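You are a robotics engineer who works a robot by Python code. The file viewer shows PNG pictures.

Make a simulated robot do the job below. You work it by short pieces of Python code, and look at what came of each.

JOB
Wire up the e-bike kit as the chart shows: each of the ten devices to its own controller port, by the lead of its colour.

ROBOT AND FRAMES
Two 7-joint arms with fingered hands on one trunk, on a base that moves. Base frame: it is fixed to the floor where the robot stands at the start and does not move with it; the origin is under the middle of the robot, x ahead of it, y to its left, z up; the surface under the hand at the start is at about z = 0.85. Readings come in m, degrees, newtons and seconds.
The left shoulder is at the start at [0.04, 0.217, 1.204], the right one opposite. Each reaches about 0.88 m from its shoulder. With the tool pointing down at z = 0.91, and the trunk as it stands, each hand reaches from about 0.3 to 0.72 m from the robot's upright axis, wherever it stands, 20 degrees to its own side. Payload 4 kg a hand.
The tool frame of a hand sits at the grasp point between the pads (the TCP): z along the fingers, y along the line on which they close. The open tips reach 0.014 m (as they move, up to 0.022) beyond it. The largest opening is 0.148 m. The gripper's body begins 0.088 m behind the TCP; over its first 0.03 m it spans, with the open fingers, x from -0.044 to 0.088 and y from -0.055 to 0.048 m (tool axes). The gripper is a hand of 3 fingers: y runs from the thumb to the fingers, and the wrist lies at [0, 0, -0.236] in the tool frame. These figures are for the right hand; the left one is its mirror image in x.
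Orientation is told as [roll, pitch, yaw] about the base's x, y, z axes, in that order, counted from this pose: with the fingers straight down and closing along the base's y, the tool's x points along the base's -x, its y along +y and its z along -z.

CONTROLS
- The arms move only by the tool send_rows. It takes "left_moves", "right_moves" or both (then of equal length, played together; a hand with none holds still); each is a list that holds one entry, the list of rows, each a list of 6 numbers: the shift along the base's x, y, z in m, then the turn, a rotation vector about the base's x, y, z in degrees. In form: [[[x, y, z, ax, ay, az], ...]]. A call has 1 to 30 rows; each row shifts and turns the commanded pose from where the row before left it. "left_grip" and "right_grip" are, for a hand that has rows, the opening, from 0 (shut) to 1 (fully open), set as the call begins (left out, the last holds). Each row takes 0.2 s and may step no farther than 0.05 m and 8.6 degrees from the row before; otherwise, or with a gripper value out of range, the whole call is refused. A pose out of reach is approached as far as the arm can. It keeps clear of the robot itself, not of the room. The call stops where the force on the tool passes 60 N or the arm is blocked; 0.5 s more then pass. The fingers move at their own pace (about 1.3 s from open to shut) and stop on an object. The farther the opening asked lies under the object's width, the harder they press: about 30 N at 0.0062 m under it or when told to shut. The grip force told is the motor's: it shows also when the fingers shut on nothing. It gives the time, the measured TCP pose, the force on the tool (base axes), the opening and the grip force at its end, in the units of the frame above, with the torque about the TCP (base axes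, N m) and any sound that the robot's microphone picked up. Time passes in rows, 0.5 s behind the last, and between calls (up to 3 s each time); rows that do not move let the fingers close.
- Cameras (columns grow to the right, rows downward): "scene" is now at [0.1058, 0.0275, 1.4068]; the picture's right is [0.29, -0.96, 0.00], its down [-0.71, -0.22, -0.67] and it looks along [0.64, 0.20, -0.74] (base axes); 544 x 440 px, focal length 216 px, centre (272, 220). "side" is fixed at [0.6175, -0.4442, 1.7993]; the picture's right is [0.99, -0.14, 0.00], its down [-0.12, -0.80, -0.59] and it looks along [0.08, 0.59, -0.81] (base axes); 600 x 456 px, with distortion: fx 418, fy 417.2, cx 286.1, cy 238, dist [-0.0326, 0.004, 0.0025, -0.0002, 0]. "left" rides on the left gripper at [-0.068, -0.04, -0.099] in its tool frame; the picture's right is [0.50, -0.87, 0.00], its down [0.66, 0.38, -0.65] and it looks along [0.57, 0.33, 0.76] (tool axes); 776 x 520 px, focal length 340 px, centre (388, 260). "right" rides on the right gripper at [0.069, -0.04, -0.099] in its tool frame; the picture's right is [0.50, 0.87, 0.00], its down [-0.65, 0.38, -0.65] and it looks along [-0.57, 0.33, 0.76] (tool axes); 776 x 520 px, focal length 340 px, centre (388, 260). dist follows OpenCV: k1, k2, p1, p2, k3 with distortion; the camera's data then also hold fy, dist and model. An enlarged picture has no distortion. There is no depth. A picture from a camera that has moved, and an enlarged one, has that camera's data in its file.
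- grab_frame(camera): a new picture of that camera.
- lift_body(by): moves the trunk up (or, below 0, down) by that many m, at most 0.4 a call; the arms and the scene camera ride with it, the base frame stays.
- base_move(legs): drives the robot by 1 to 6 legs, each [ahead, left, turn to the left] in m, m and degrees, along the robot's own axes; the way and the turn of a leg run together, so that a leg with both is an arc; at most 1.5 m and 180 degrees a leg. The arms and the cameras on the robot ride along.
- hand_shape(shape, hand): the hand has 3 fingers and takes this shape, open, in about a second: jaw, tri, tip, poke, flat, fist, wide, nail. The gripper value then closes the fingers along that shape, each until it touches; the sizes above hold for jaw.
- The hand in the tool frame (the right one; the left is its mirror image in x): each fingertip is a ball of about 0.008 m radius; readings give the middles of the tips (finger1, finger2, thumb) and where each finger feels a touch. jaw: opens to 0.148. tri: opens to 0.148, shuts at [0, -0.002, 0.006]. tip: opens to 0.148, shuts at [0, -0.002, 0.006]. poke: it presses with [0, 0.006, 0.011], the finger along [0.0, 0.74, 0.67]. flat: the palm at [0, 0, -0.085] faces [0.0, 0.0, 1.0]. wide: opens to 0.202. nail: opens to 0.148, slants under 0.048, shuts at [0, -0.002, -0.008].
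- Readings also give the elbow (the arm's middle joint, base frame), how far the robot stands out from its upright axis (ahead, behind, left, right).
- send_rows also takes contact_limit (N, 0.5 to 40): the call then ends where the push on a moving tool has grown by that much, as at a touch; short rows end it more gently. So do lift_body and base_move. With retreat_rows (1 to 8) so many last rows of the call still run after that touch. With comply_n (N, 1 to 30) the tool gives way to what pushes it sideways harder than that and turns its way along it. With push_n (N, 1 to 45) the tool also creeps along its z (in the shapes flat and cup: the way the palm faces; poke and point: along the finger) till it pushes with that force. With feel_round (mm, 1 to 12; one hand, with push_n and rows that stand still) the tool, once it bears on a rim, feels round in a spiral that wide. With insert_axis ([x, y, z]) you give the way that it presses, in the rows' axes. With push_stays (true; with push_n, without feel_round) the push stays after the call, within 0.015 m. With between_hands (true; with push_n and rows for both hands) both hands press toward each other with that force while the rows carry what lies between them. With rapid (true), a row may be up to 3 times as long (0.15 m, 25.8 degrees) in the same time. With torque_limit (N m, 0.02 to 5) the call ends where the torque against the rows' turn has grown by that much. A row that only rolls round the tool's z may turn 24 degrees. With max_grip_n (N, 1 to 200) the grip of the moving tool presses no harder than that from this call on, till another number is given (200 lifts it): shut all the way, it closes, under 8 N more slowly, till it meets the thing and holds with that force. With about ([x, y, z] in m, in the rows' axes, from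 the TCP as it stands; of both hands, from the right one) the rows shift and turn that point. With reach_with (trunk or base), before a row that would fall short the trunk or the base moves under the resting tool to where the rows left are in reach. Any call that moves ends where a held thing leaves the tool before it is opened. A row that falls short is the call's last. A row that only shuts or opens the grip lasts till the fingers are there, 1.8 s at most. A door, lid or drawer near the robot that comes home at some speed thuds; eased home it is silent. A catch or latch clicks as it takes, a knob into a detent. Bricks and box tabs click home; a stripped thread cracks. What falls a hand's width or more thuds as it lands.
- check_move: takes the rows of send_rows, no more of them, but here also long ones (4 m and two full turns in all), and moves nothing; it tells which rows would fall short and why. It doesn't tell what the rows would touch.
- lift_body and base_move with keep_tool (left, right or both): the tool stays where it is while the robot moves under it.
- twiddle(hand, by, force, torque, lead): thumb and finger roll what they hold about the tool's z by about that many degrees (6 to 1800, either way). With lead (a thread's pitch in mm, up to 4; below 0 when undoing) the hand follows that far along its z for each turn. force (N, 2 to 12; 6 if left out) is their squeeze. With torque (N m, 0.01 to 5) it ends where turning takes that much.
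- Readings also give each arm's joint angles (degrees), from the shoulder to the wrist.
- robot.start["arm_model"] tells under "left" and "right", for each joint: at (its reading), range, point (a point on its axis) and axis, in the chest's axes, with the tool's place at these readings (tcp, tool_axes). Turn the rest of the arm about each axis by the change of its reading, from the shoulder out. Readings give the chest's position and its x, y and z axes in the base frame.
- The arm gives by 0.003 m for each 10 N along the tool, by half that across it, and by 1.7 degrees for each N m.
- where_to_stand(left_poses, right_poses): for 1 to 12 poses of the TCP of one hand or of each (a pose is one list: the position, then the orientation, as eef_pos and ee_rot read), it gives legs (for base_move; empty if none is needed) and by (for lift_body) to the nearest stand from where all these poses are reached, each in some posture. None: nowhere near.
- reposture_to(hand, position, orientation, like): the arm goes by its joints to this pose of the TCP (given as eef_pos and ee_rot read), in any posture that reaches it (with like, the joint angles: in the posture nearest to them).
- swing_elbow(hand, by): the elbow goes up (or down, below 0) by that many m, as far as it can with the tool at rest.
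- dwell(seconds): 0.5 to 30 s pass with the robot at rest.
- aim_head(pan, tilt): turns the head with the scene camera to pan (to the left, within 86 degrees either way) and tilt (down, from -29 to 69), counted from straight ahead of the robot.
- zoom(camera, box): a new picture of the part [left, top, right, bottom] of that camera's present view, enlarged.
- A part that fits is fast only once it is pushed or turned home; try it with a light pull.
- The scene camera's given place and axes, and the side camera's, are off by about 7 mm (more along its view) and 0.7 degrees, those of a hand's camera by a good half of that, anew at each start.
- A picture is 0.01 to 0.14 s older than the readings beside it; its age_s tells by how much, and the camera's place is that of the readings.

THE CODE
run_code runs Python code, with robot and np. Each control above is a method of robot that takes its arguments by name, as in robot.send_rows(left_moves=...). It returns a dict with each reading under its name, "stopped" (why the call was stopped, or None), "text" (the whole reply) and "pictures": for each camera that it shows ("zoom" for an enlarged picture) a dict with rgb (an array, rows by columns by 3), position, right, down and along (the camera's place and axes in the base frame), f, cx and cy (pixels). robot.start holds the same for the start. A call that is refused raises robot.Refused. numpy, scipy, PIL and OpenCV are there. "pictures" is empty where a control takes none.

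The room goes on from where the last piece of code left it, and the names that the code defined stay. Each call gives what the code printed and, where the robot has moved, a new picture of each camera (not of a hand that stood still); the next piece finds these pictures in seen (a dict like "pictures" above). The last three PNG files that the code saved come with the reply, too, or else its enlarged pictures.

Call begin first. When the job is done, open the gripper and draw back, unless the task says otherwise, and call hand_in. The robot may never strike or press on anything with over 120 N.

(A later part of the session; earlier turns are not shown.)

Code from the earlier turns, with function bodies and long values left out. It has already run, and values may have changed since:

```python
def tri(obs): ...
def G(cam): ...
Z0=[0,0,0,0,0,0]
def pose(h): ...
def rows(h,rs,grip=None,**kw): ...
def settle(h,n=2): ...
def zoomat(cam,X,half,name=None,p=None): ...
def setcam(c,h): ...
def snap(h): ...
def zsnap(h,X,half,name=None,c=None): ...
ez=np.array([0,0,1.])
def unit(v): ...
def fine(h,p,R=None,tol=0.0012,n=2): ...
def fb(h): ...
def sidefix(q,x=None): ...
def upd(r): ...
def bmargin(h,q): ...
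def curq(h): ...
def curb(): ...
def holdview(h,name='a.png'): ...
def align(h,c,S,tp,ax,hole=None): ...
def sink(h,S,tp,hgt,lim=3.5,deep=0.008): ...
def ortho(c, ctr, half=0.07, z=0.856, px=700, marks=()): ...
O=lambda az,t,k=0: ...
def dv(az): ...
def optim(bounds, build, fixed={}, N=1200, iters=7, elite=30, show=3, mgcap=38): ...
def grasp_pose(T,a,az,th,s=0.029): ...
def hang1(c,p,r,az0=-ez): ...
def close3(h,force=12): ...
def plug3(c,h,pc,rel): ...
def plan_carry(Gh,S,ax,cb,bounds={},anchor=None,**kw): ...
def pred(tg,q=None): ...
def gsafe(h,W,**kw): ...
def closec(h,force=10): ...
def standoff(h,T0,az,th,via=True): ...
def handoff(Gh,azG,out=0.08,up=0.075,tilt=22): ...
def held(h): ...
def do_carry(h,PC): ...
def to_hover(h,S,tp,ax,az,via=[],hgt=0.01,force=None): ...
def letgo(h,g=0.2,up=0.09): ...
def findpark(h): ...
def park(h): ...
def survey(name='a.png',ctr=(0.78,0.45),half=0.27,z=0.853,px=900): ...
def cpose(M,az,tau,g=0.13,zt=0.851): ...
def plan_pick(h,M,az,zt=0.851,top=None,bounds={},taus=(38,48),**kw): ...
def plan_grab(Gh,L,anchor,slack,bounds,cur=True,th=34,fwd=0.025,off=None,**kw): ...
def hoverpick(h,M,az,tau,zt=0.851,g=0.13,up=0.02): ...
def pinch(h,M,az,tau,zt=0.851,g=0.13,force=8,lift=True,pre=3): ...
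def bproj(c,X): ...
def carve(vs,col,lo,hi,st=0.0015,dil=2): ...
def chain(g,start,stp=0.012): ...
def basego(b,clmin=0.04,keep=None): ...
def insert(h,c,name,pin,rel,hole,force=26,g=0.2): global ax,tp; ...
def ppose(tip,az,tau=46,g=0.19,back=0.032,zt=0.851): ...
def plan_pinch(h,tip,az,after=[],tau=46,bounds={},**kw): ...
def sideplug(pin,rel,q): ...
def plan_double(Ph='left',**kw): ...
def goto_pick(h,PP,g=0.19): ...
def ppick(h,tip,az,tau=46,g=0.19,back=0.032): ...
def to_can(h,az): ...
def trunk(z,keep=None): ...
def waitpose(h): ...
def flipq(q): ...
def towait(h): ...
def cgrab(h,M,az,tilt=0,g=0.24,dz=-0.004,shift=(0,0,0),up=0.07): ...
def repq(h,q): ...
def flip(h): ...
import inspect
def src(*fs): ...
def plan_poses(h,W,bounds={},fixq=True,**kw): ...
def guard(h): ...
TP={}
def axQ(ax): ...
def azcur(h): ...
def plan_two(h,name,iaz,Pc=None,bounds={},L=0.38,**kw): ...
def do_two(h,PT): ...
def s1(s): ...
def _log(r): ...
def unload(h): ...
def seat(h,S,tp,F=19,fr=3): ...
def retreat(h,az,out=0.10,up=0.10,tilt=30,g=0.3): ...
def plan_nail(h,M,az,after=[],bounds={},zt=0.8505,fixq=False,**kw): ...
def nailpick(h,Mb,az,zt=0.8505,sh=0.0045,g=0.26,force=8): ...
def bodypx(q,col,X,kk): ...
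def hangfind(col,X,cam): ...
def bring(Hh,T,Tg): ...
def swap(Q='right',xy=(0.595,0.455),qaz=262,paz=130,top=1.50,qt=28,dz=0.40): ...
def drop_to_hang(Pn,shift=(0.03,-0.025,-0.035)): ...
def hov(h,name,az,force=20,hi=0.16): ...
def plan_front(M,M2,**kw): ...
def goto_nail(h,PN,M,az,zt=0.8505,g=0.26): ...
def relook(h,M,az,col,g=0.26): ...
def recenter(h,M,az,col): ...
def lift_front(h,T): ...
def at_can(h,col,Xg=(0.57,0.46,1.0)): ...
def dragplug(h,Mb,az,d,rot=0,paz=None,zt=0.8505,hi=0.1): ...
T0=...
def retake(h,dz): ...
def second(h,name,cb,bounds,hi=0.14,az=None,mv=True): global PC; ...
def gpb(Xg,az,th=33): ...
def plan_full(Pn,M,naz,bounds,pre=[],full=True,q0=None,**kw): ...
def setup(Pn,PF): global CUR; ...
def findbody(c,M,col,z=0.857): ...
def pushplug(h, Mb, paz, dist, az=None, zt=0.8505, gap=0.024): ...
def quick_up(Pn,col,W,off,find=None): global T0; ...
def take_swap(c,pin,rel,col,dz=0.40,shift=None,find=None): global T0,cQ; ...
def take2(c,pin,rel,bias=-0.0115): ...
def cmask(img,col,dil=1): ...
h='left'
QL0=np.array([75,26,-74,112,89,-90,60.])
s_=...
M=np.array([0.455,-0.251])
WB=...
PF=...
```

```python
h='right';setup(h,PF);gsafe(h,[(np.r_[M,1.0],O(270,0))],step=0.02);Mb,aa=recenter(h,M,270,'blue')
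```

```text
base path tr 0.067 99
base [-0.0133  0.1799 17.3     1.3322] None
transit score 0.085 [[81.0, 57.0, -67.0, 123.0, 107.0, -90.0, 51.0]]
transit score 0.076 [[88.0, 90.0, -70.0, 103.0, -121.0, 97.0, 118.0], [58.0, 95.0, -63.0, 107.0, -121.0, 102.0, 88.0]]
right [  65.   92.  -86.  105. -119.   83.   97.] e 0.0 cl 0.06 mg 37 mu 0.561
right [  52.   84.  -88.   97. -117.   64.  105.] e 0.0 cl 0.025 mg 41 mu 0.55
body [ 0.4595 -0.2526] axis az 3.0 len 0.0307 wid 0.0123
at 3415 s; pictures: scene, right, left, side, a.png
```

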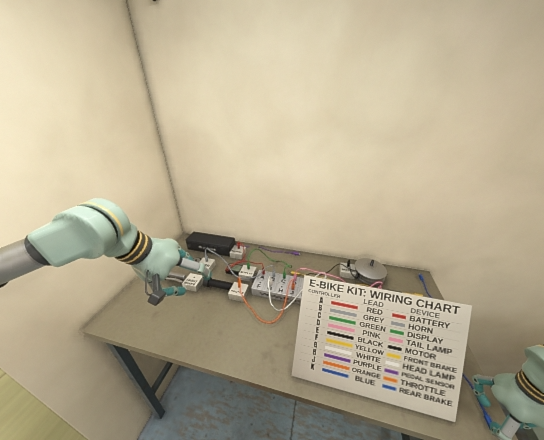

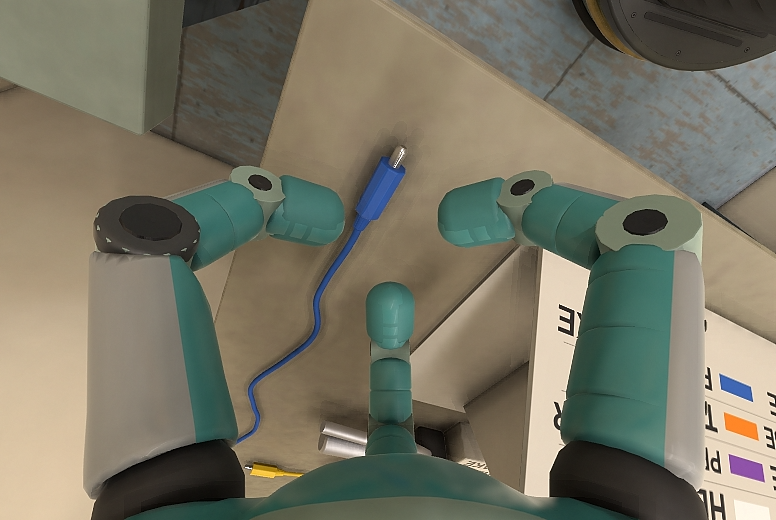

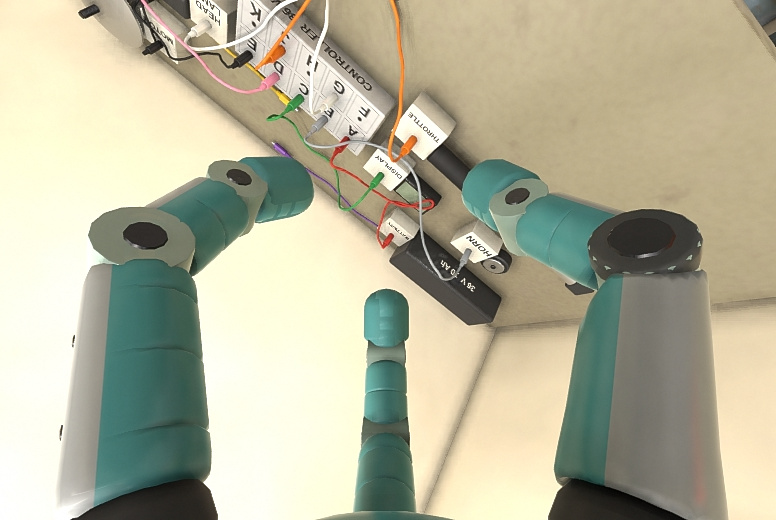

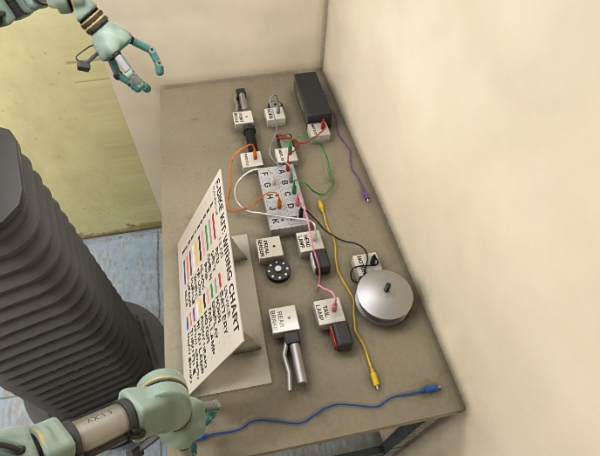

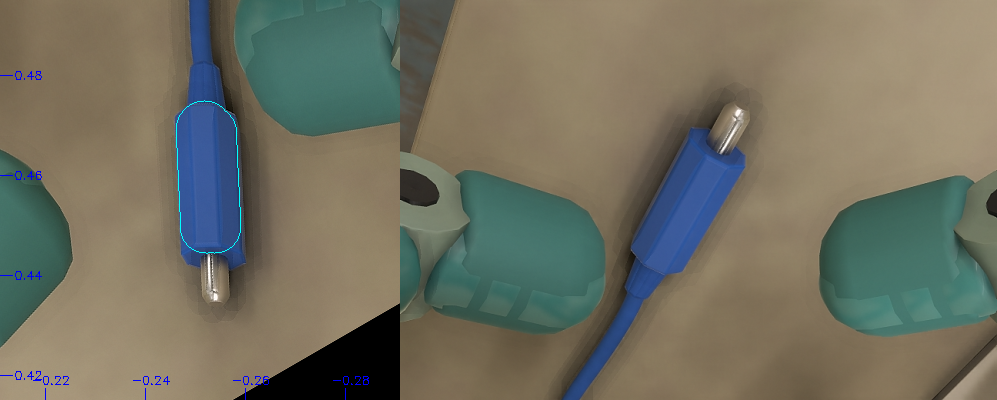

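```python
H=CUR['H'];off=(0.0-0.04,-0.005,0.0)
q_={a:curq(a) for a in ['left','right']};assert pred({h:[(np.r_[Mb,0.88],O(272,0))]+WB+[(H+np.array(off)+[0,0,0.51],O(CUR['paz'],38))]},q_)
ok=nailpick(h,np.array([0.459,-0.2526]),272,force=8);guard(h)
c=quick_up(h,'blue',WB,off)
```

```text
right [125.   0. -84.  45. -88.  98. 136.] e 0.0 cl 0.018 mg 23 mu 0.152
right [  55.   83.  -93.   95. -116.   62.  104.] e 0.0 cl 0.022 mg 48 mu 0.547
right t 3420.2 pos [0.4578, -0.2491, 0.8527] rot [-0.4, -0.2, 2.0] F [-0.2, -0.3, -0.8] gap 0.0395 gf 0.0 stop None
right t 3422.5 pos [0.46, -0.2484, 0.8501] rot [-0.4, -0.2, 2.0] F [0.6, -1.1, 3.3] gap 0.0384 gf 0.1 stop None
  gap 0.0171 gf 4.9 F [0.2, 0.1, 4.4] tips [[0.0121, 0.0073, -0.0091], [-0.0119, 0.0085, -0.009], [0.0003, -0.0182, -0.009]] touch [[0.011, 0.0004, -0.0079], [-0.0094, 0.0037, -0.0073], [-0.0003, -0.0129, -0.0063]]
  gap 0.0163 gf 6.1 F [0.3, 0.2, -0.5] tips [[0.0122, 0.0058, -0.0092], [-0.0116, 0.0071, -0.0088], [0.0005, -0.018, -0.0084]] touch [[0.0104, 0.0003, -0.0095], [-0.0088, 0.0022, -0.0094], [0.0005, -0.0116, -0.0075]]
right [125.   0. -84.  44. -88.  99. 136.] e 0.0 cl 0.023 mg 23 mu 0.154
  gap 0.0145 gf 5.5 F [-1.0, -0.2, -0.2] tips [[0.0114, 0.0066, -0.0093], [-0.011, 0.0064, -0.0097], [0.0009, -0.0158, -0.0076]] touch [[0.0103, 0.0002, -0.0066], [-0.0079, -0.0004, -0.0036], [0.0004, -0.0114, -0.0058]]
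hang [0.5484 0.4138 1.0126] [0.0021, 0.0021]
right [ 119.   -8.  -67.   39. -109.  104.  136.] e 0.0 cl 0.112 mg 15 mu 0.115
left [ 69.  44. -72. 108.  88. -79.  44.] e 0.0 cl 0.159 mg 25 mu 0.124
  gap 0.0141 gf 5.2 F [0.3, 0.2, -0.1] tips [[0.0114, 0.0066, -0.0093], [-0.011, 0.0064, -0.0097], [0.0009, -0.0158, -0.0076]] touch [[0.012, 0.0001, -0.0074], [-0.0083, -0.0001, -0.003], [0.0007, -0.0107, -0.0054]]
took 30.699999999999818
at 3458 s; pictures: scene, right, left, side, a.png
```

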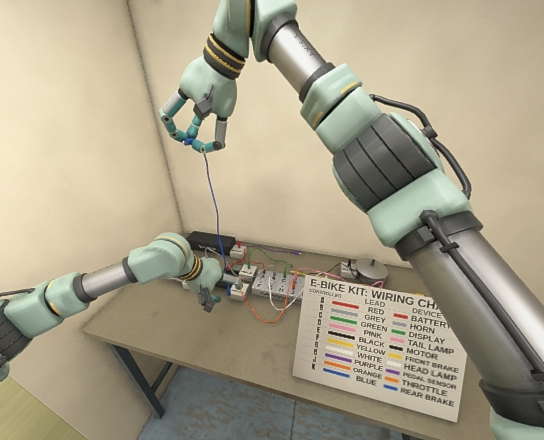

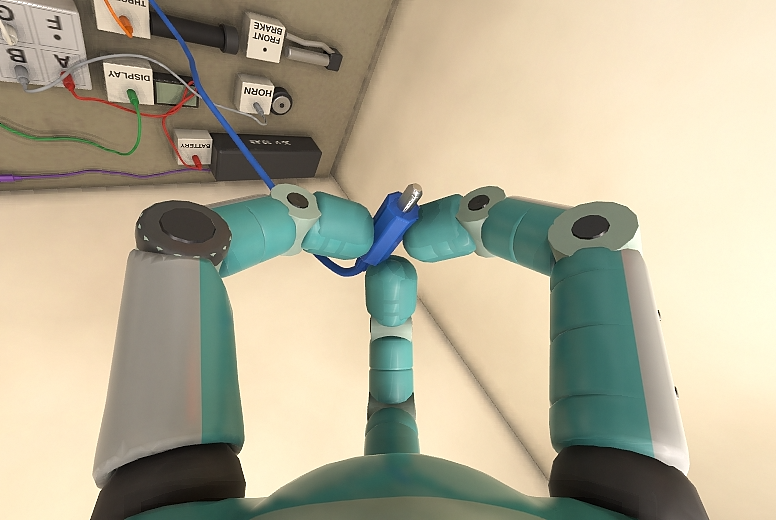

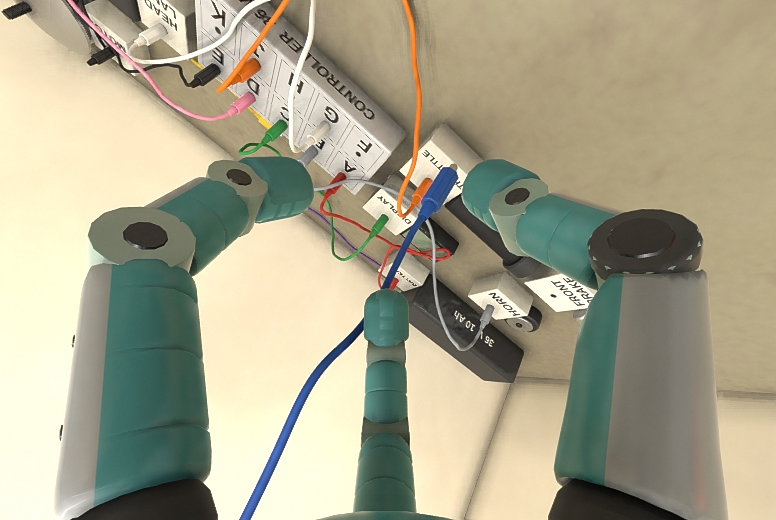

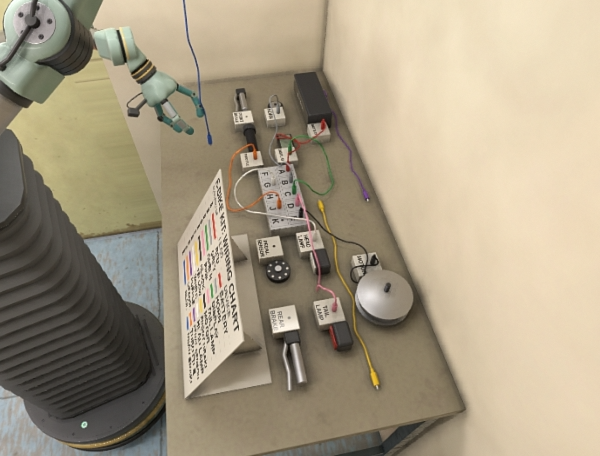

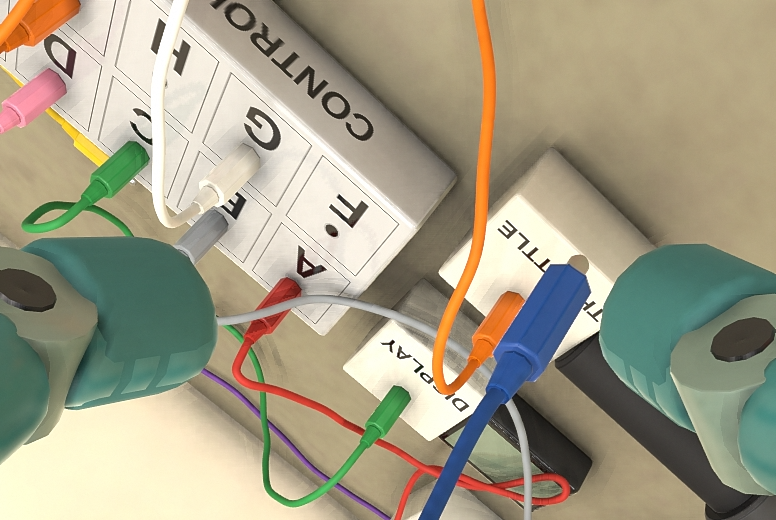

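```python
def hangtri(col,X,hh,n=2):
    out=[]
    for i in range(n):
        if i: upd(robot.dwell(seconds=0.5))
        a=snap(hh) if i==0 else setcam(dict(G(hh),P=a['P'],R=a['R']),hh);qs=sidefix(zoomat('side',X,30))
        C_,e=tri([(a,*bodypx(a,col,X,0)),(qs,*bodypx(qs,col,X,0))]);out.append(C_-[0,0,0.0235]);print('tri',out[-1],e)
    return np.mean(out,0)
def take3(hh,T,az,s=0.0285,bias=0.002):
    Pg,Rg=grasp_pose(T,-ez,az,33,s);Pg=Pg-dv(az)*bias
    gsafe(hh,[(Pg-Rg[:,2]*0.045+dv(az)*0.008,Rg),(Pg,Rg)],step=0.009,astep=4);fine(hh,Pg,Rg,tol=0.001,n=1)
    for g in [0.26,0.2,0.16,0.12,0.06,0]: rows(hh,[Z0]*2,grip=g,max_grip_n=14)
    settle(hh,1);fb(hh);return holdview(hh,'a.png')
T1,a=hang1(c,(579,265),(499,391))
try:
    T=hangtri('blue',T1+[0,0,0.022],'left');print(T-T1);assert np.linalg.norm(T-T1)<0.025
except Exception as ex: print(ex);T=T1+[0.004,-0.002,-0.004]
cQ=take3('left',T,CUR['qaz']);fb('right')
```

```text
1view [0.538  0.4982 0.9748] [-0.0019  0.0061 -1.    ]
tri [0.5372 0.4979 0.9778] [0.0, 0.0]
tri [0.5372 0.4978 0.9778] [0.0, 0.0]
[-0.0008 -0.0003  0.0031]
left [ 62.  38. -69.  92.  83. -72.  30.] e 0.0 cl 0.181 mg 44 mu 0.172
  gap 0.0168 gf 13.8 F [0.1, -0.9, -0.6] tips [[-0.0096, 0.0053, 0.0033], [0.011, 0.006, 0.0043], [0.0005, -0.0116, 0.004]] touch [[-0.005, 0.0027, 0.003], [0.0059, 0.0036, 0.0031], [0.0008, -0.0066, 0.005]]
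  gap 0.0141 gf 5.8 F [0.1, -0.2, 0.2] tips [[0.0114, 0.0066, -0.0093], [-0.011, 0.0064, -0.0097], [0.0009, -0.0158, -0.0076]] touch [[0.0122, -0.0001, -0.0073], [-0.0078, -0.0005, -0.003], [0.0017, -0.0111, -0.0068]]
at 3469 s; pictures: scene, left, side, a.png
```

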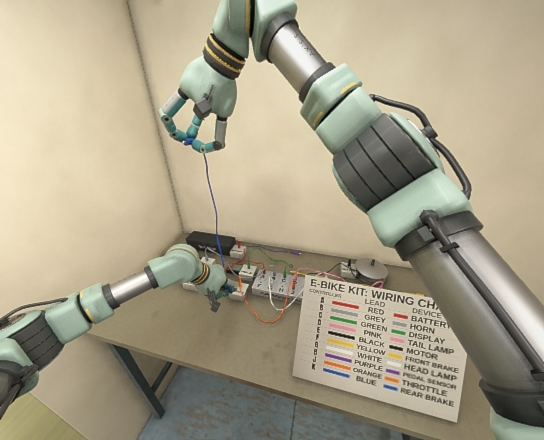

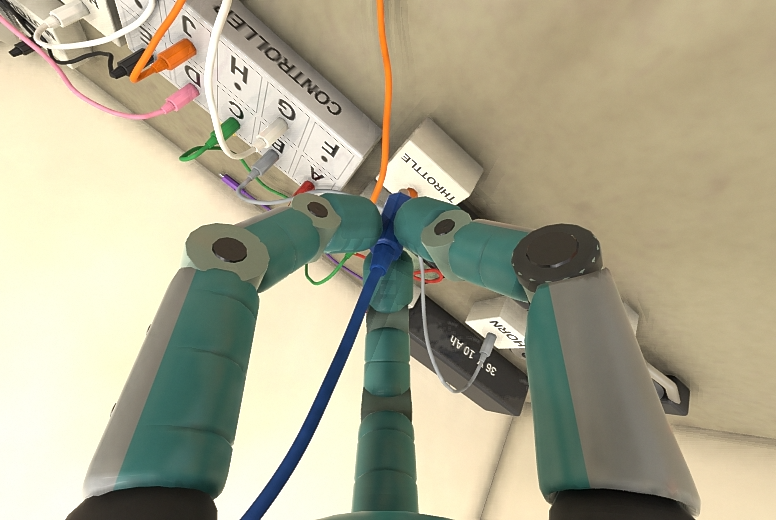

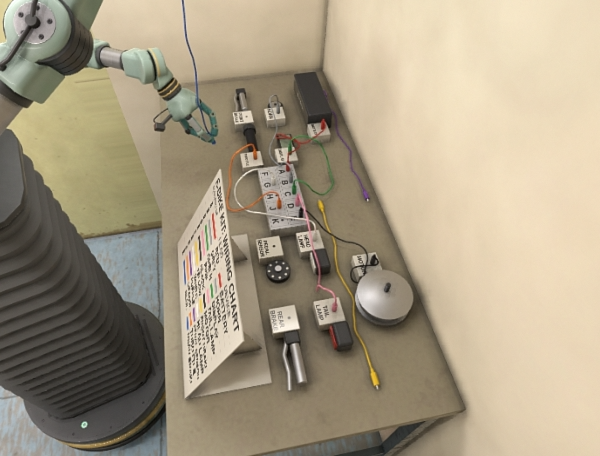

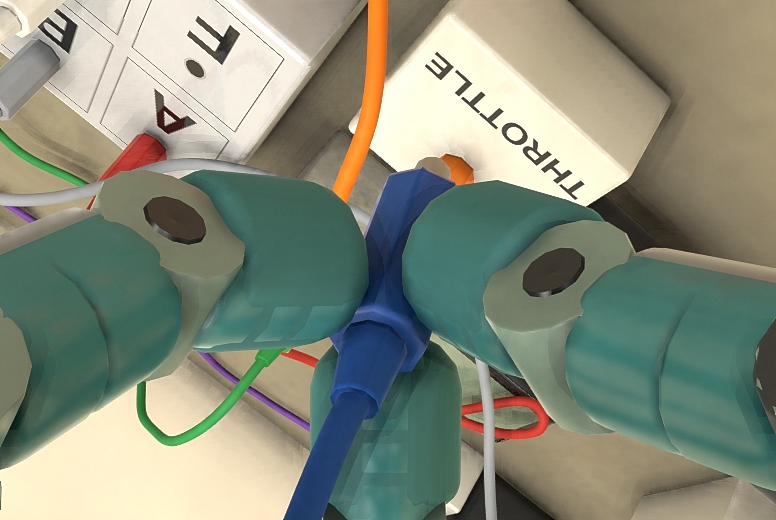

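```python
s_=inspect.getsource(swap).replace("r=both(*((WP,WQ) if Pn=='left' else (WQ,WP)),step=0.012,contact_limit=2)","AB=(WP,WQ) if Pn=='left' else (WQ,WP);r=both(AB[0][:3],AB[1][:3],step=0.014)\n    if not r['stopped']: r=both(AB[0][3:],AB[1][3:],step=0.012,contact_limit=2)")
exec(s_)
def swap_drop(col,dz=0.40):
    global cQ,T0
    Q,Pn,H=CUR['Q'],CUR['Pn'],CUR['H'];sg=1 if Q=='right' else -1
    r=swap(Q,xy=H[:2]-[0,0.01*sg],qaz=CUR['qaz'],paz=CUR['paz']-6*sg,top=H[2]+0.51,dz=dz)
    if r['stopped']: raise Exception(r['stopped'])
    drop_to_hang(Pn,-dv(CUR['paz'])*0.038+[0,0,-0.035]);cQ=holdview(Q,'c.png')
    T0=hangfind(col,H+[0,0,0.04]-dv(CUR['paz'])*0.02,Pn)
    return standoff(Pn,T0,CUR['paz'],33,via=False)
guard('left');c=swap_drop('blue')
```

```text
swap cl,mg,mu [ 0.061 18.332  0.133]
  gap 0.0129 gf 5.6 F [0.2, 0.1, 1.3] tips [[0.0097, 0.007, -0.0089], [-0.0083, 0.0068, -0.0097], [0.0009, -0.0158, -0.0076]] touch [[0.0071, 0.0002, -0.0031], [-0.0067, 0.0015, -0.0034], [0.0018, -0.0105, -0.0054]]
  gap 0.0157 gf 14.6 F [0.5, -0.1, -0.8] tips [[-0.0102, 0.006, 0.0045], [0.011, 0.006, 0.0043], [0.0005, -0.0116, 0.004]] touch [[-0.0046, 0.0033, 0.0026], [0.0074, 0.0036, 0.0042], [0.0011, -0.0058, 0.0047]]
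  gap 0.0517 gf 0.0 F [0.5, 0.3, 0.4] tips [[0.0299, 0.0176, -0.004], [-0.0297, 0.0171, -0.004], [-0.0003, -0.0336, -0.0048]] touch None
left [ 117.   26.  -71.   58.  143. -126.   44.] e 0.0 cl 0.178 mg 19 mu 0.196
hang [0.5426 0.4792 1.0173] [0.0015, 0.0015]
right [  70.   11.  -63.   78. -136.   89.  146.] e 0.0 cl 0.077 mg 26 mu 0.172
at 3497 s; pictures: scene, right, left, side, c.png, a.png
```

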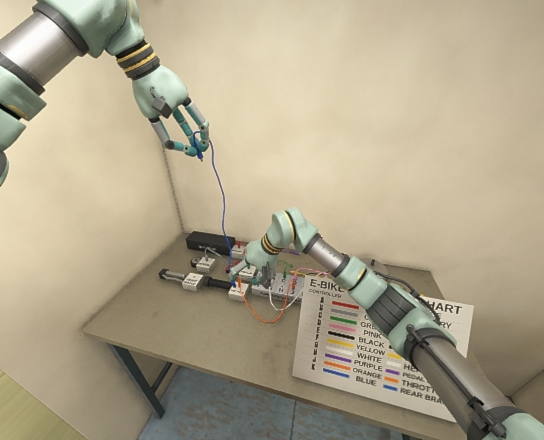

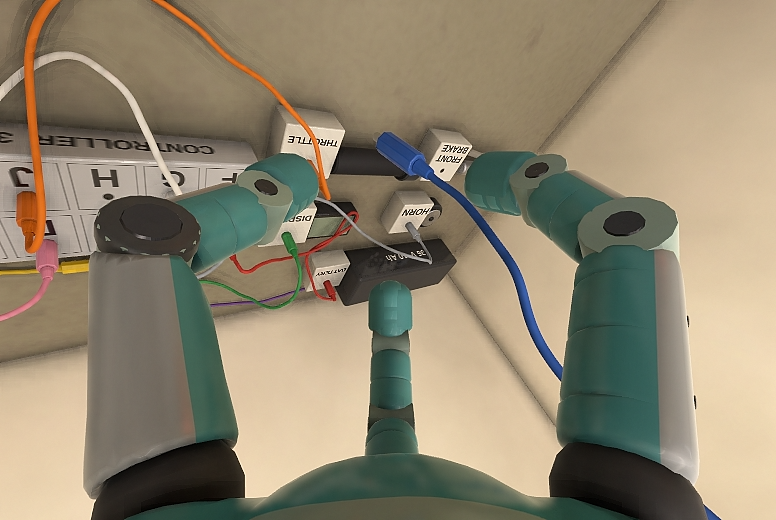

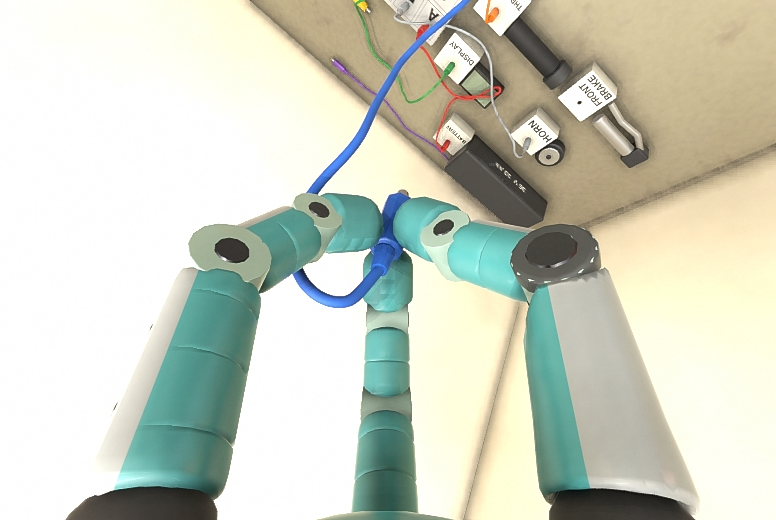

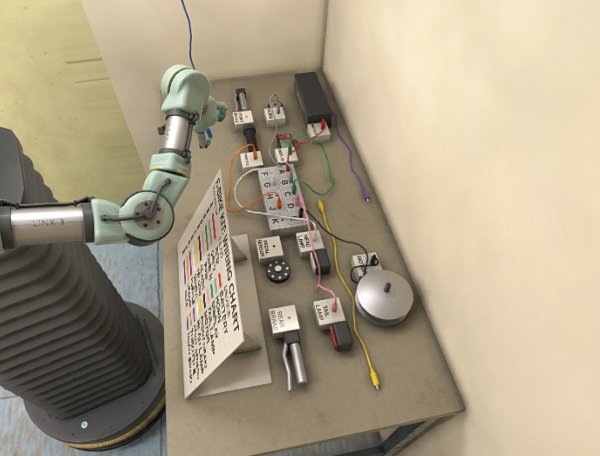

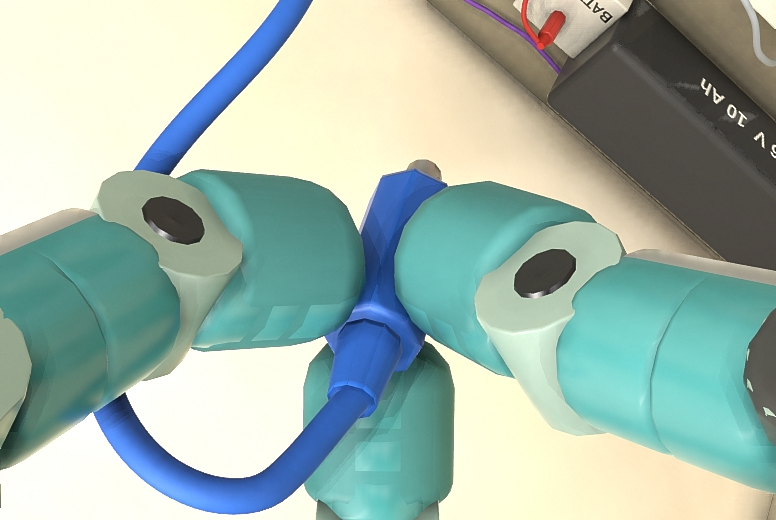

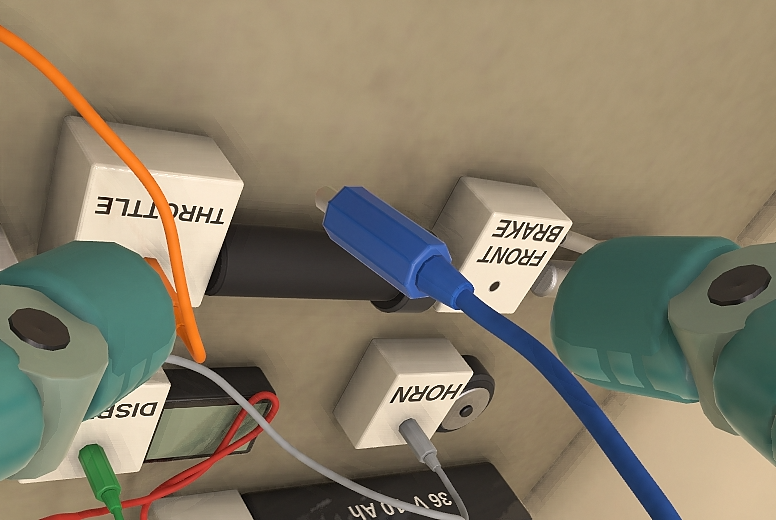

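```python
TP['left']=plug3(cQ,'left',(424,175),(352,401))
qs=sidefix(zoomat('side',T0+[0,0,0.02],25,'b.png'));qh=zoomat('scene',T0+[0,0,0.02],22,'c.png');c=zsnap('right',T0+[0,0,0.025],150,'a.png')
```

```text
tp [ 0.0005 -0.0074  0.0371] ax [ 0.0107 -0.238   0.9712] theta 13.8 grip from tip 0.0342 [ 0.  -1.2  1.2  0.3]
at 3497 s; pictures: b.png, c.png, a.png
```

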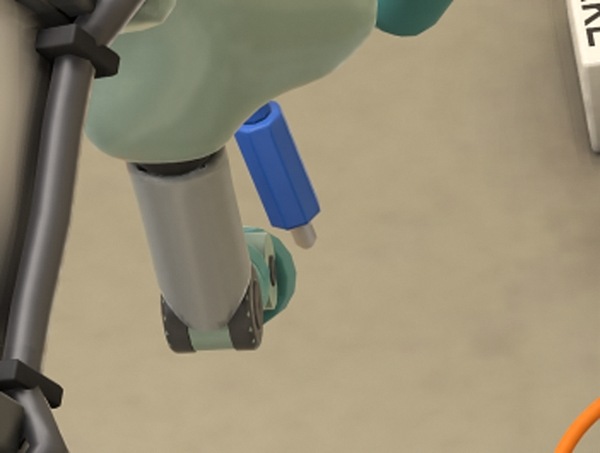

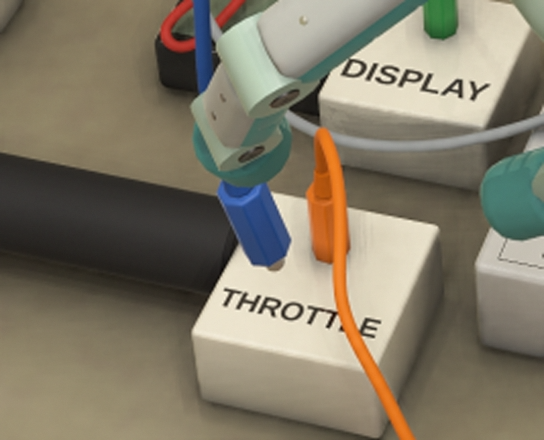

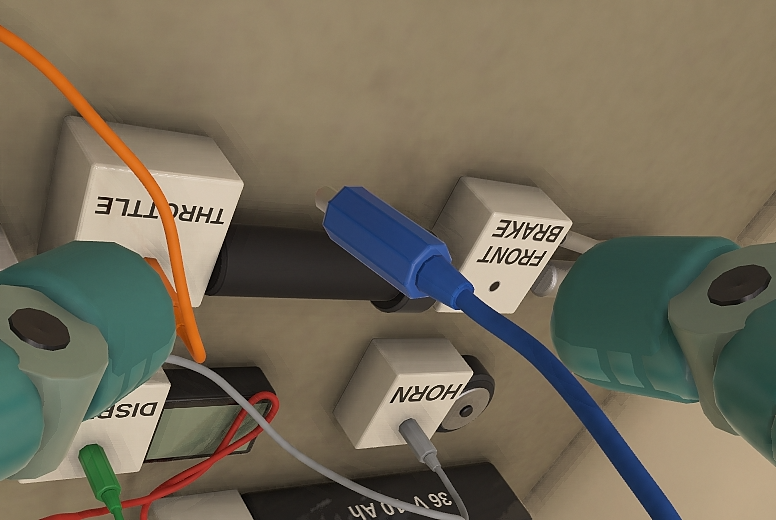

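```python
Xp,e=tri([(c,327,199),(qs,305,238)]);Xt,e2=tri([(c,430,270),(qs,257,115)]);a=unit(Xp-Xt);print(Xp,Xt,e,e2,np.linalg.norm(Xp-Xt),a)
h='right';T=Xp+0.00275*a;am=unit(a*0.6-ez*0.4);Pg,Rg=grasp_pose(T,am,CUR['paz'],33,0.029);Pg=T-0.029*a-Rg[:,2]*0.006-dv(CUR['paz'])*0.002
gsafe(h,[(Pg-Rg[:,2]*0.04+dv(CUR['paz'])*0.006,Rg),(Pg,Rg)],step=0.006,astep=3,contact_limit=3);fine(h,Pg,Rg,tol=0.0008);upd(robot.dwell(seconds=0.8));close3(h,14);c=holdview(h,'a.png');fb('left')
```

```text
[0.5435 0.4757 1.0202] [0.5376 0.4814 1.0524] [0.0006, 0.0006] [0.0009, 0.0009] 0.03319770471664761 [ 0.1776 -0.1716 -0.969 ]
right [  74.    2.  -76.   67. -137.   80.  151.] e 0.0 cl 0.104 mg 21 mu 0.146
STOP stopped in row 2 (right hand): the held thing left the tool; the commanded pose is now the measured one
  gap 0.0153 gf 14.4 F [0.1, -0.7, 0.1] tips [[0.0097, 0.0053, 0.0038], [-0.0108, 0.0057, 0.0044], [-0.0005, -0.0119, 0.004]] touch [[0.0049, 0.0028, 0.003], [-0.0059, 0.0035, 0.0034], [-0.0008, -0.0071, 0.0053]]
  gap 0.0156 gf 14.0 F [-0.3, 0.1, -0.5] tips [[-0.0102, 0.006, 0.0045], [0.011, 0.006, 0.0043], [0.0005, -0.0116, 0.004]] touch [[-0.0047, 0.003, 0.0027], [0.0073, 0.0034, 0.0042], [0.0007, -0.0056, 0.0045]]
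at 3511 s; pictures: scene, right, side, a.png
```

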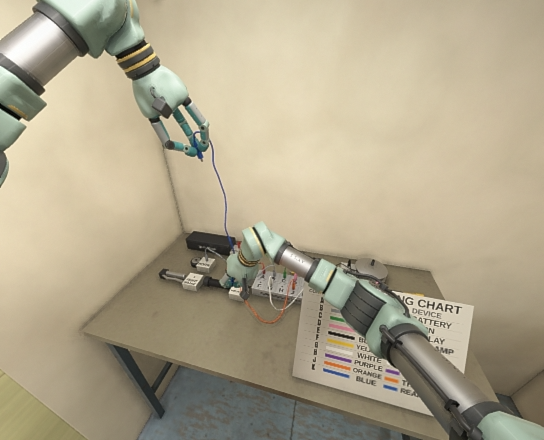

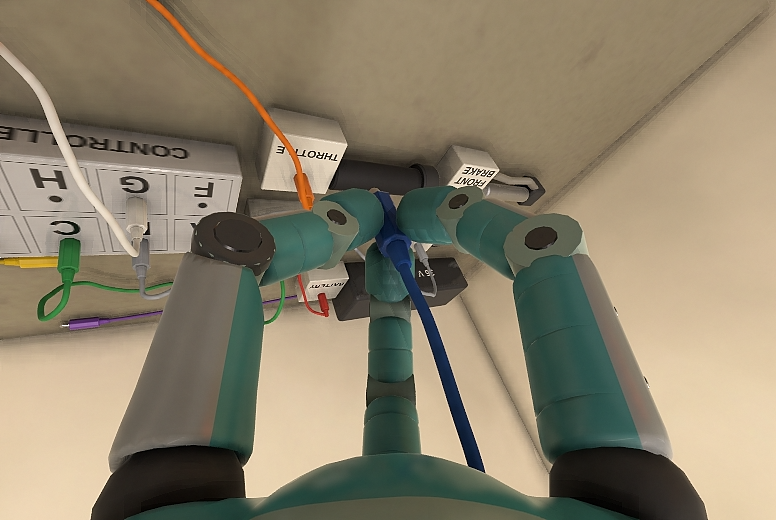

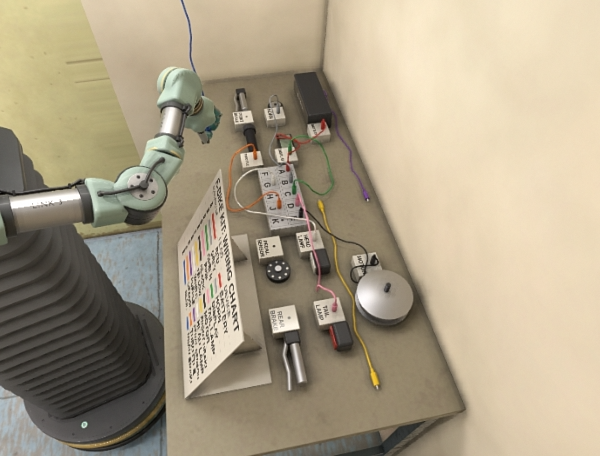

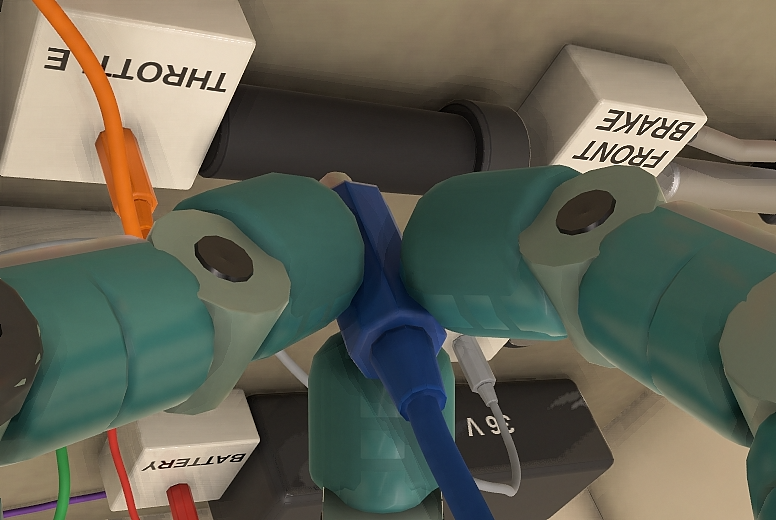

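```python
TP['right']=plug3(c,'right',(336,186),(422,402))
for h in ['left','right']: print(h,pose(h)[0],azcur(h),curq(h))
print(curb())
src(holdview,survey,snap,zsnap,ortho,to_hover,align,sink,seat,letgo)
s1=robot.grab_frame(camera='side')['pictures']['side']
from PIL import Image
Image.fromarray(s1['rgb']).resize((1200,912)).save('a.png')
```

```text
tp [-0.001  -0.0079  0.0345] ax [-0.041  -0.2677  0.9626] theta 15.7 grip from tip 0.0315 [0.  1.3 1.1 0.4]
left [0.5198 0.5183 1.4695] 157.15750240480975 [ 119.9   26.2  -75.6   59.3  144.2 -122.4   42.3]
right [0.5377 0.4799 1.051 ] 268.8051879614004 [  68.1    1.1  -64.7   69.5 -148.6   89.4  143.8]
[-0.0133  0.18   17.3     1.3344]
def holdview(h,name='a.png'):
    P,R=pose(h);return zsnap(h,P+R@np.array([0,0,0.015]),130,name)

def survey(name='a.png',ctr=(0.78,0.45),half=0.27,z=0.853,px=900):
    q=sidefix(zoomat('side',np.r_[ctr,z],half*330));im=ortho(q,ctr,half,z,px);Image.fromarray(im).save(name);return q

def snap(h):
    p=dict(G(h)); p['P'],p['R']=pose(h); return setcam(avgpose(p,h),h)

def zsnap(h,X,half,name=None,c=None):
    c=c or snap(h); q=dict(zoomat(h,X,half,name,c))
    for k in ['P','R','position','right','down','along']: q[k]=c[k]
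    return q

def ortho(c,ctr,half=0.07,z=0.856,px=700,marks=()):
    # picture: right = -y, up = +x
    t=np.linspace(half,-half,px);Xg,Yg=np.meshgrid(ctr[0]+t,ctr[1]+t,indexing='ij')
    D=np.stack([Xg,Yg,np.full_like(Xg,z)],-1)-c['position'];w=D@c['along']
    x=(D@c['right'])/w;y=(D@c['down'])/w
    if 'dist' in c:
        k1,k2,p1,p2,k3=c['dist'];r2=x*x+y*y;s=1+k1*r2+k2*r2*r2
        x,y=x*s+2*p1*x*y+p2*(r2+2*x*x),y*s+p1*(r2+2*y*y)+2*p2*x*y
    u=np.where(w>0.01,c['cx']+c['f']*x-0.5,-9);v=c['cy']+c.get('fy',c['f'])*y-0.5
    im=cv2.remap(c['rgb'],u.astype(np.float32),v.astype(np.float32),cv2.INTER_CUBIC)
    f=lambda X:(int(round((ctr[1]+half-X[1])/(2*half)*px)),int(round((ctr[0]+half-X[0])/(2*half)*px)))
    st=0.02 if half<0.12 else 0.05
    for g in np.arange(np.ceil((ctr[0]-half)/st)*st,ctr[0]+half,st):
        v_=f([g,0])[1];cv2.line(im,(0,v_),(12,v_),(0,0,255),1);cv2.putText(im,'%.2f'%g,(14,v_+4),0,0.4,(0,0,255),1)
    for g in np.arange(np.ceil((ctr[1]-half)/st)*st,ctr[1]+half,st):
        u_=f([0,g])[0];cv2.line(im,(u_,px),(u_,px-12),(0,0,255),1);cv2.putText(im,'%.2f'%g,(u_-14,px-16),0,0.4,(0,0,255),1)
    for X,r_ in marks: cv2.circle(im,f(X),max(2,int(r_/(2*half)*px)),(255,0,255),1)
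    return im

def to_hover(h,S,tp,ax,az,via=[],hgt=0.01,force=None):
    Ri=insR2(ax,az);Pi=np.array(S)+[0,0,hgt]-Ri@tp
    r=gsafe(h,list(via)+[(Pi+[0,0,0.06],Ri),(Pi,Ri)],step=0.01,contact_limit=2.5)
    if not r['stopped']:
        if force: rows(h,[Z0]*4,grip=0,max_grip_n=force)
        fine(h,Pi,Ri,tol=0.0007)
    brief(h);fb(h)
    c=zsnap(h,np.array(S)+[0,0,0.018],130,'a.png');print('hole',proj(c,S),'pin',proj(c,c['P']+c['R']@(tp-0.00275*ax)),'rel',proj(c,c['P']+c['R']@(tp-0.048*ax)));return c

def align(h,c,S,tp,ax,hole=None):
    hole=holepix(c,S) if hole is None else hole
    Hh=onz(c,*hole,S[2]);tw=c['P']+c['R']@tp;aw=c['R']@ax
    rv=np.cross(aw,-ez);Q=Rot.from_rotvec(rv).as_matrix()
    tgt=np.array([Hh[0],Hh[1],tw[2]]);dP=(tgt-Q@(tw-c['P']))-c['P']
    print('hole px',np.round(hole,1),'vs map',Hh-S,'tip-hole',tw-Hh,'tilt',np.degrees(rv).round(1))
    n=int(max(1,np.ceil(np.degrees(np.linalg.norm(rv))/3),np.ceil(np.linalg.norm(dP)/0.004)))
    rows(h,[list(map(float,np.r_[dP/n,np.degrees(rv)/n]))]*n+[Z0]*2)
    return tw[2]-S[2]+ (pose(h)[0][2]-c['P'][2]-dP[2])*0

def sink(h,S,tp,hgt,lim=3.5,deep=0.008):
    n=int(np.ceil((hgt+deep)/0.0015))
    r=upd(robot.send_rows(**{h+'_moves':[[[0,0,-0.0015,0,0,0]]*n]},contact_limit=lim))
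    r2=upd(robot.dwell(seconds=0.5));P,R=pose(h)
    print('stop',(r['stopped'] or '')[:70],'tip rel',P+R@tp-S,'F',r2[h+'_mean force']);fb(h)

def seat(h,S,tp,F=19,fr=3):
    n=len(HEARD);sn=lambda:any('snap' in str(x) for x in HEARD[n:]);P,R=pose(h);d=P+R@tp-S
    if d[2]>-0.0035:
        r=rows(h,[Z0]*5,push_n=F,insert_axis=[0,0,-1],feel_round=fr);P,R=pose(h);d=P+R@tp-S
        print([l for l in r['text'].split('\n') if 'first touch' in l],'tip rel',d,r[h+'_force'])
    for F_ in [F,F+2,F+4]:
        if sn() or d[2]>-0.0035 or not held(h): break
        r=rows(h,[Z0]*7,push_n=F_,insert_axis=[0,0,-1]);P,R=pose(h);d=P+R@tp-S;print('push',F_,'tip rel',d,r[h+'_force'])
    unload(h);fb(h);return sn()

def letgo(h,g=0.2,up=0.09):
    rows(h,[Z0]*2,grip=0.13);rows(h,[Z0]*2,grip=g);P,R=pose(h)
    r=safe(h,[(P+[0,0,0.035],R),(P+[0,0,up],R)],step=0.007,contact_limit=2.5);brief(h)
at 3511 s; pictures: a.png
```

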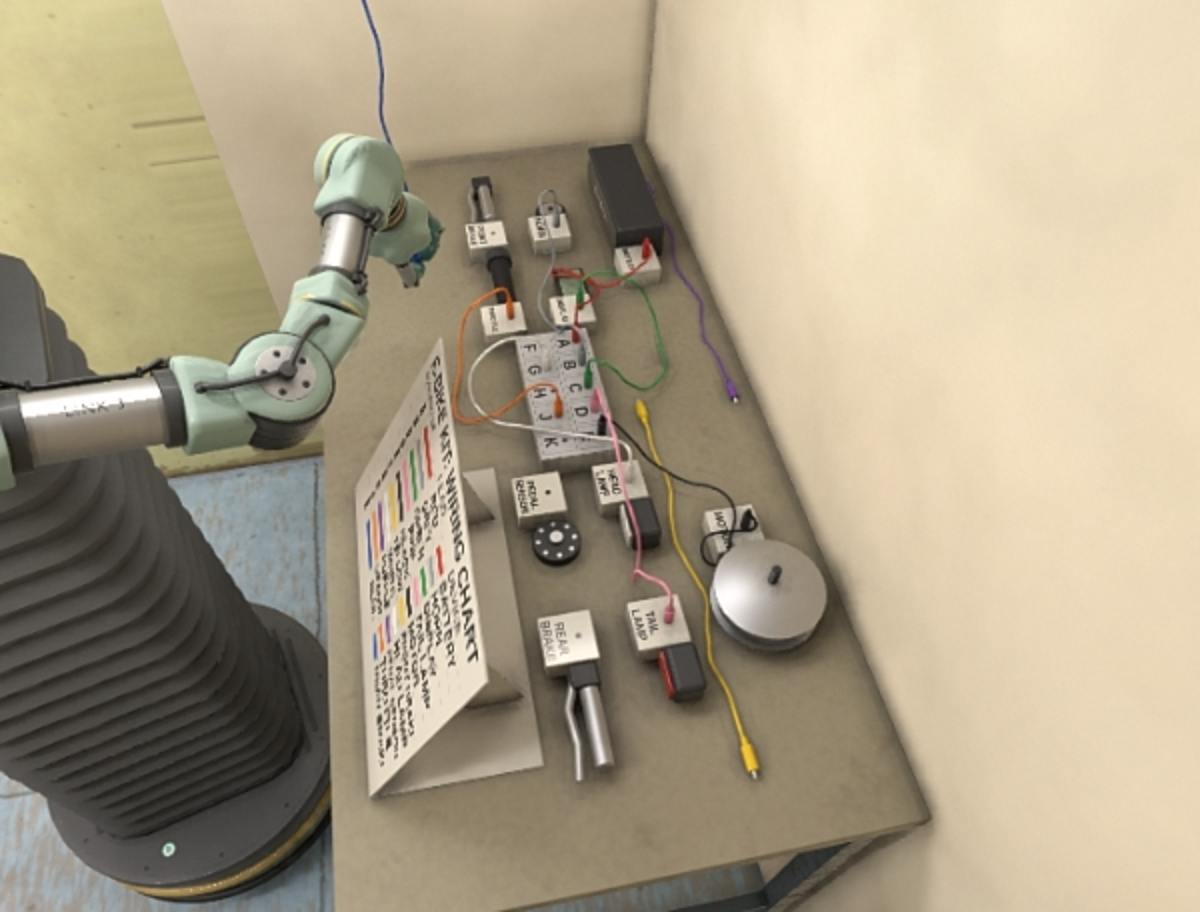

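```python
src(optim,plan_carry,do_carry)
PTa=plan_two('left','K',(145,190),Pc=(0.66,0.42,1.25),bounds=dict(ox=(0.66,0.8),oy=(-0.03,0.2),oz=(1.15,1.3),bh=(-30,40),by=(0.05,0.45)))
print(PTa['x'])
```

```text
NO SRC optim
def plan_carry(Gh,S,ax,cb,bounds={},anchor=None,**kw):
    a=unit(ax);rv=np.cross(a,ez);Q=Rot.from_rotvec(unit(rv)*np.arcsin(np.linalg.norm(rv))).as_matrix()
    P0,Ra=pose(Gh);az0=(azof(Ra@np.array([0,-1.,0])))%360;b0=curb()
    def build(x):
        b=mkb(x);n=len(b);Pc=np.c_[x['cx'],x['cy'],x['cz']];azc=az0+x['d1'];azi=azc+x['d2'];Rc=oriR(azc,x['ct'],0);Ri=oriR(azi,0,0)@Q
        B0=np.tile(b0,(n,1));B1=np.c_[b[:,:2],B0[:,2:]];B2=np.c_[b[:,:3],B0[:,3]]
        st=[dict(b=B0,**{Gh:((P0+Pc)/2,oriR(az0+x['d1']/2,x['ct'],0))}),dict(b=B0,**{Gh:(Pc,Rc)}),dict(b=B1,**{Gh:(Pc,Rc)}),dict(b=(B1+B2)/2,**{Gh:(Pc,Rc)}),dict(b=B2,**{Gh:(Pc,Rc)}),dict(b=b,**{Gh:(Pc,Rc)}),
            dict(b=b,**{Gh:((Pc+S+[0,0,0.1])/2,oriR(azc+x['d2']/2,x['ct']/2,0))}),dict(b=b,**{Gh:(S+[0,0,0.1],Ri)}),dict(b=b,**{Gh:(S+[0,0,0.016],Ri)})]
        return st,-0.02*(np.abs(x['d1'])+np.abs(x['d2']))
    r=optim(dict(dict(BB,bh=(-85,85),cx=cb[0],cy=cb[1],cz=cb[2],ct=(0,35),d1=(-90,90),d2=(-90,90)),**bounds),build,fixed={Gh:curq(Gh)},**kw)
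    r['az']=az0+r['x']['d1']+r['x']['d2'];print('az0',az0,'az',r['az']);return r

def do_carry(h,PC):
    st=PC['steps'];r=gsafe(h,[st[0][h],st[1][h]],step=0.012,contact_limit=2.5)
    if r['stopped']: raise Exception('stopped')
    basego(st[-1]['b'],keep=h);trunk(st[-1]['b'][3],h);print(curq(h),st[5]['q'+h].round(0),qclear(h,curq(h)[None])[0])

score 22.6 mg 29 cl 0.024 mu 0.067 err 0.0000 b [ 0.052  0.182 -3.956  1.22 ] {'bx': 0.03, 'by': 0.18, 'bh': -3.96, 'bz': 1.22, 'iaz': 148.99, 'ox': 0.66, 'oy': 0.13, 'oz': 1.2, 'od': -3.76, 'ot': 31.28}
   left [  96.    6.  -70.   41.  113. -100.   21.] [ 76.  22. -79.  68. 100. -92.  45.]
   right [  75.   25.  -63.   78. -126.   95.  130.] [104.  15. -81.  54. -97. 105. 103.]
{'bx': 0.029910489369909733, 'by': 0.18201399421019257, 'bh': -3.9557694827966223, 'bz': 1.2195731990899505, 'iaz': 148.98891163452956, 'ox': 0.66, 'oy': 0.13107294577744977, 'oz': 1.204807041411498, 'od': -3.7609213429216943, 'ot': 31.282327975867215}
at 3511 s; pictures: none, as the robot has not moved
```

```python
st=PTa['steps']
Pl,Rl=pose('left')
st[0]['left']=(np.array([0.59,0.52,1.40]),st[0]['left'][1]);st[0]['right']=(np.array([0.63,0.33,1.15]),st[0]['right'][1])
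q={a:curq(a) for a in ['left','right']}
print(pred({'right':[st[0]['right'],st[1]['right']],'left':[st[0]['left'],st[1]['left']]}))
```

```text
right [ 94.  45. -84.  71. -96.  91. 111.] e 0.0 cl 0.055 mg 27 mu 0.163
left [  93.    5.  -62.   41.  108. -105.   23.] e 0.0 cl 0.178 mg 26 mu 0.226
True
at 3511 s; pictures: none, as the robot has not moved
```

```python
do_two('left',PTa)
s1=robot.grab_frame(camera='side')['pictures']['side']
Image.fromarray(s1['rgb']).resize((1200,912)).save('a.png')
```

```text
base path tr 0.1 29
base [ 0.0539  0.1837 -3.8     1.3297] None
trunk [0.0578, 0.1839, 1.2209] None
[ 114.6   46.   -83.1   83.8  134.3 -112.    53.7] [  97.9   13.9  -63.6   56.4 -116.4  116.3  100.5] [array([0.2127]), array([0.1187])]
at 3537 s; pictures: scene, right, left, side, a.png
```

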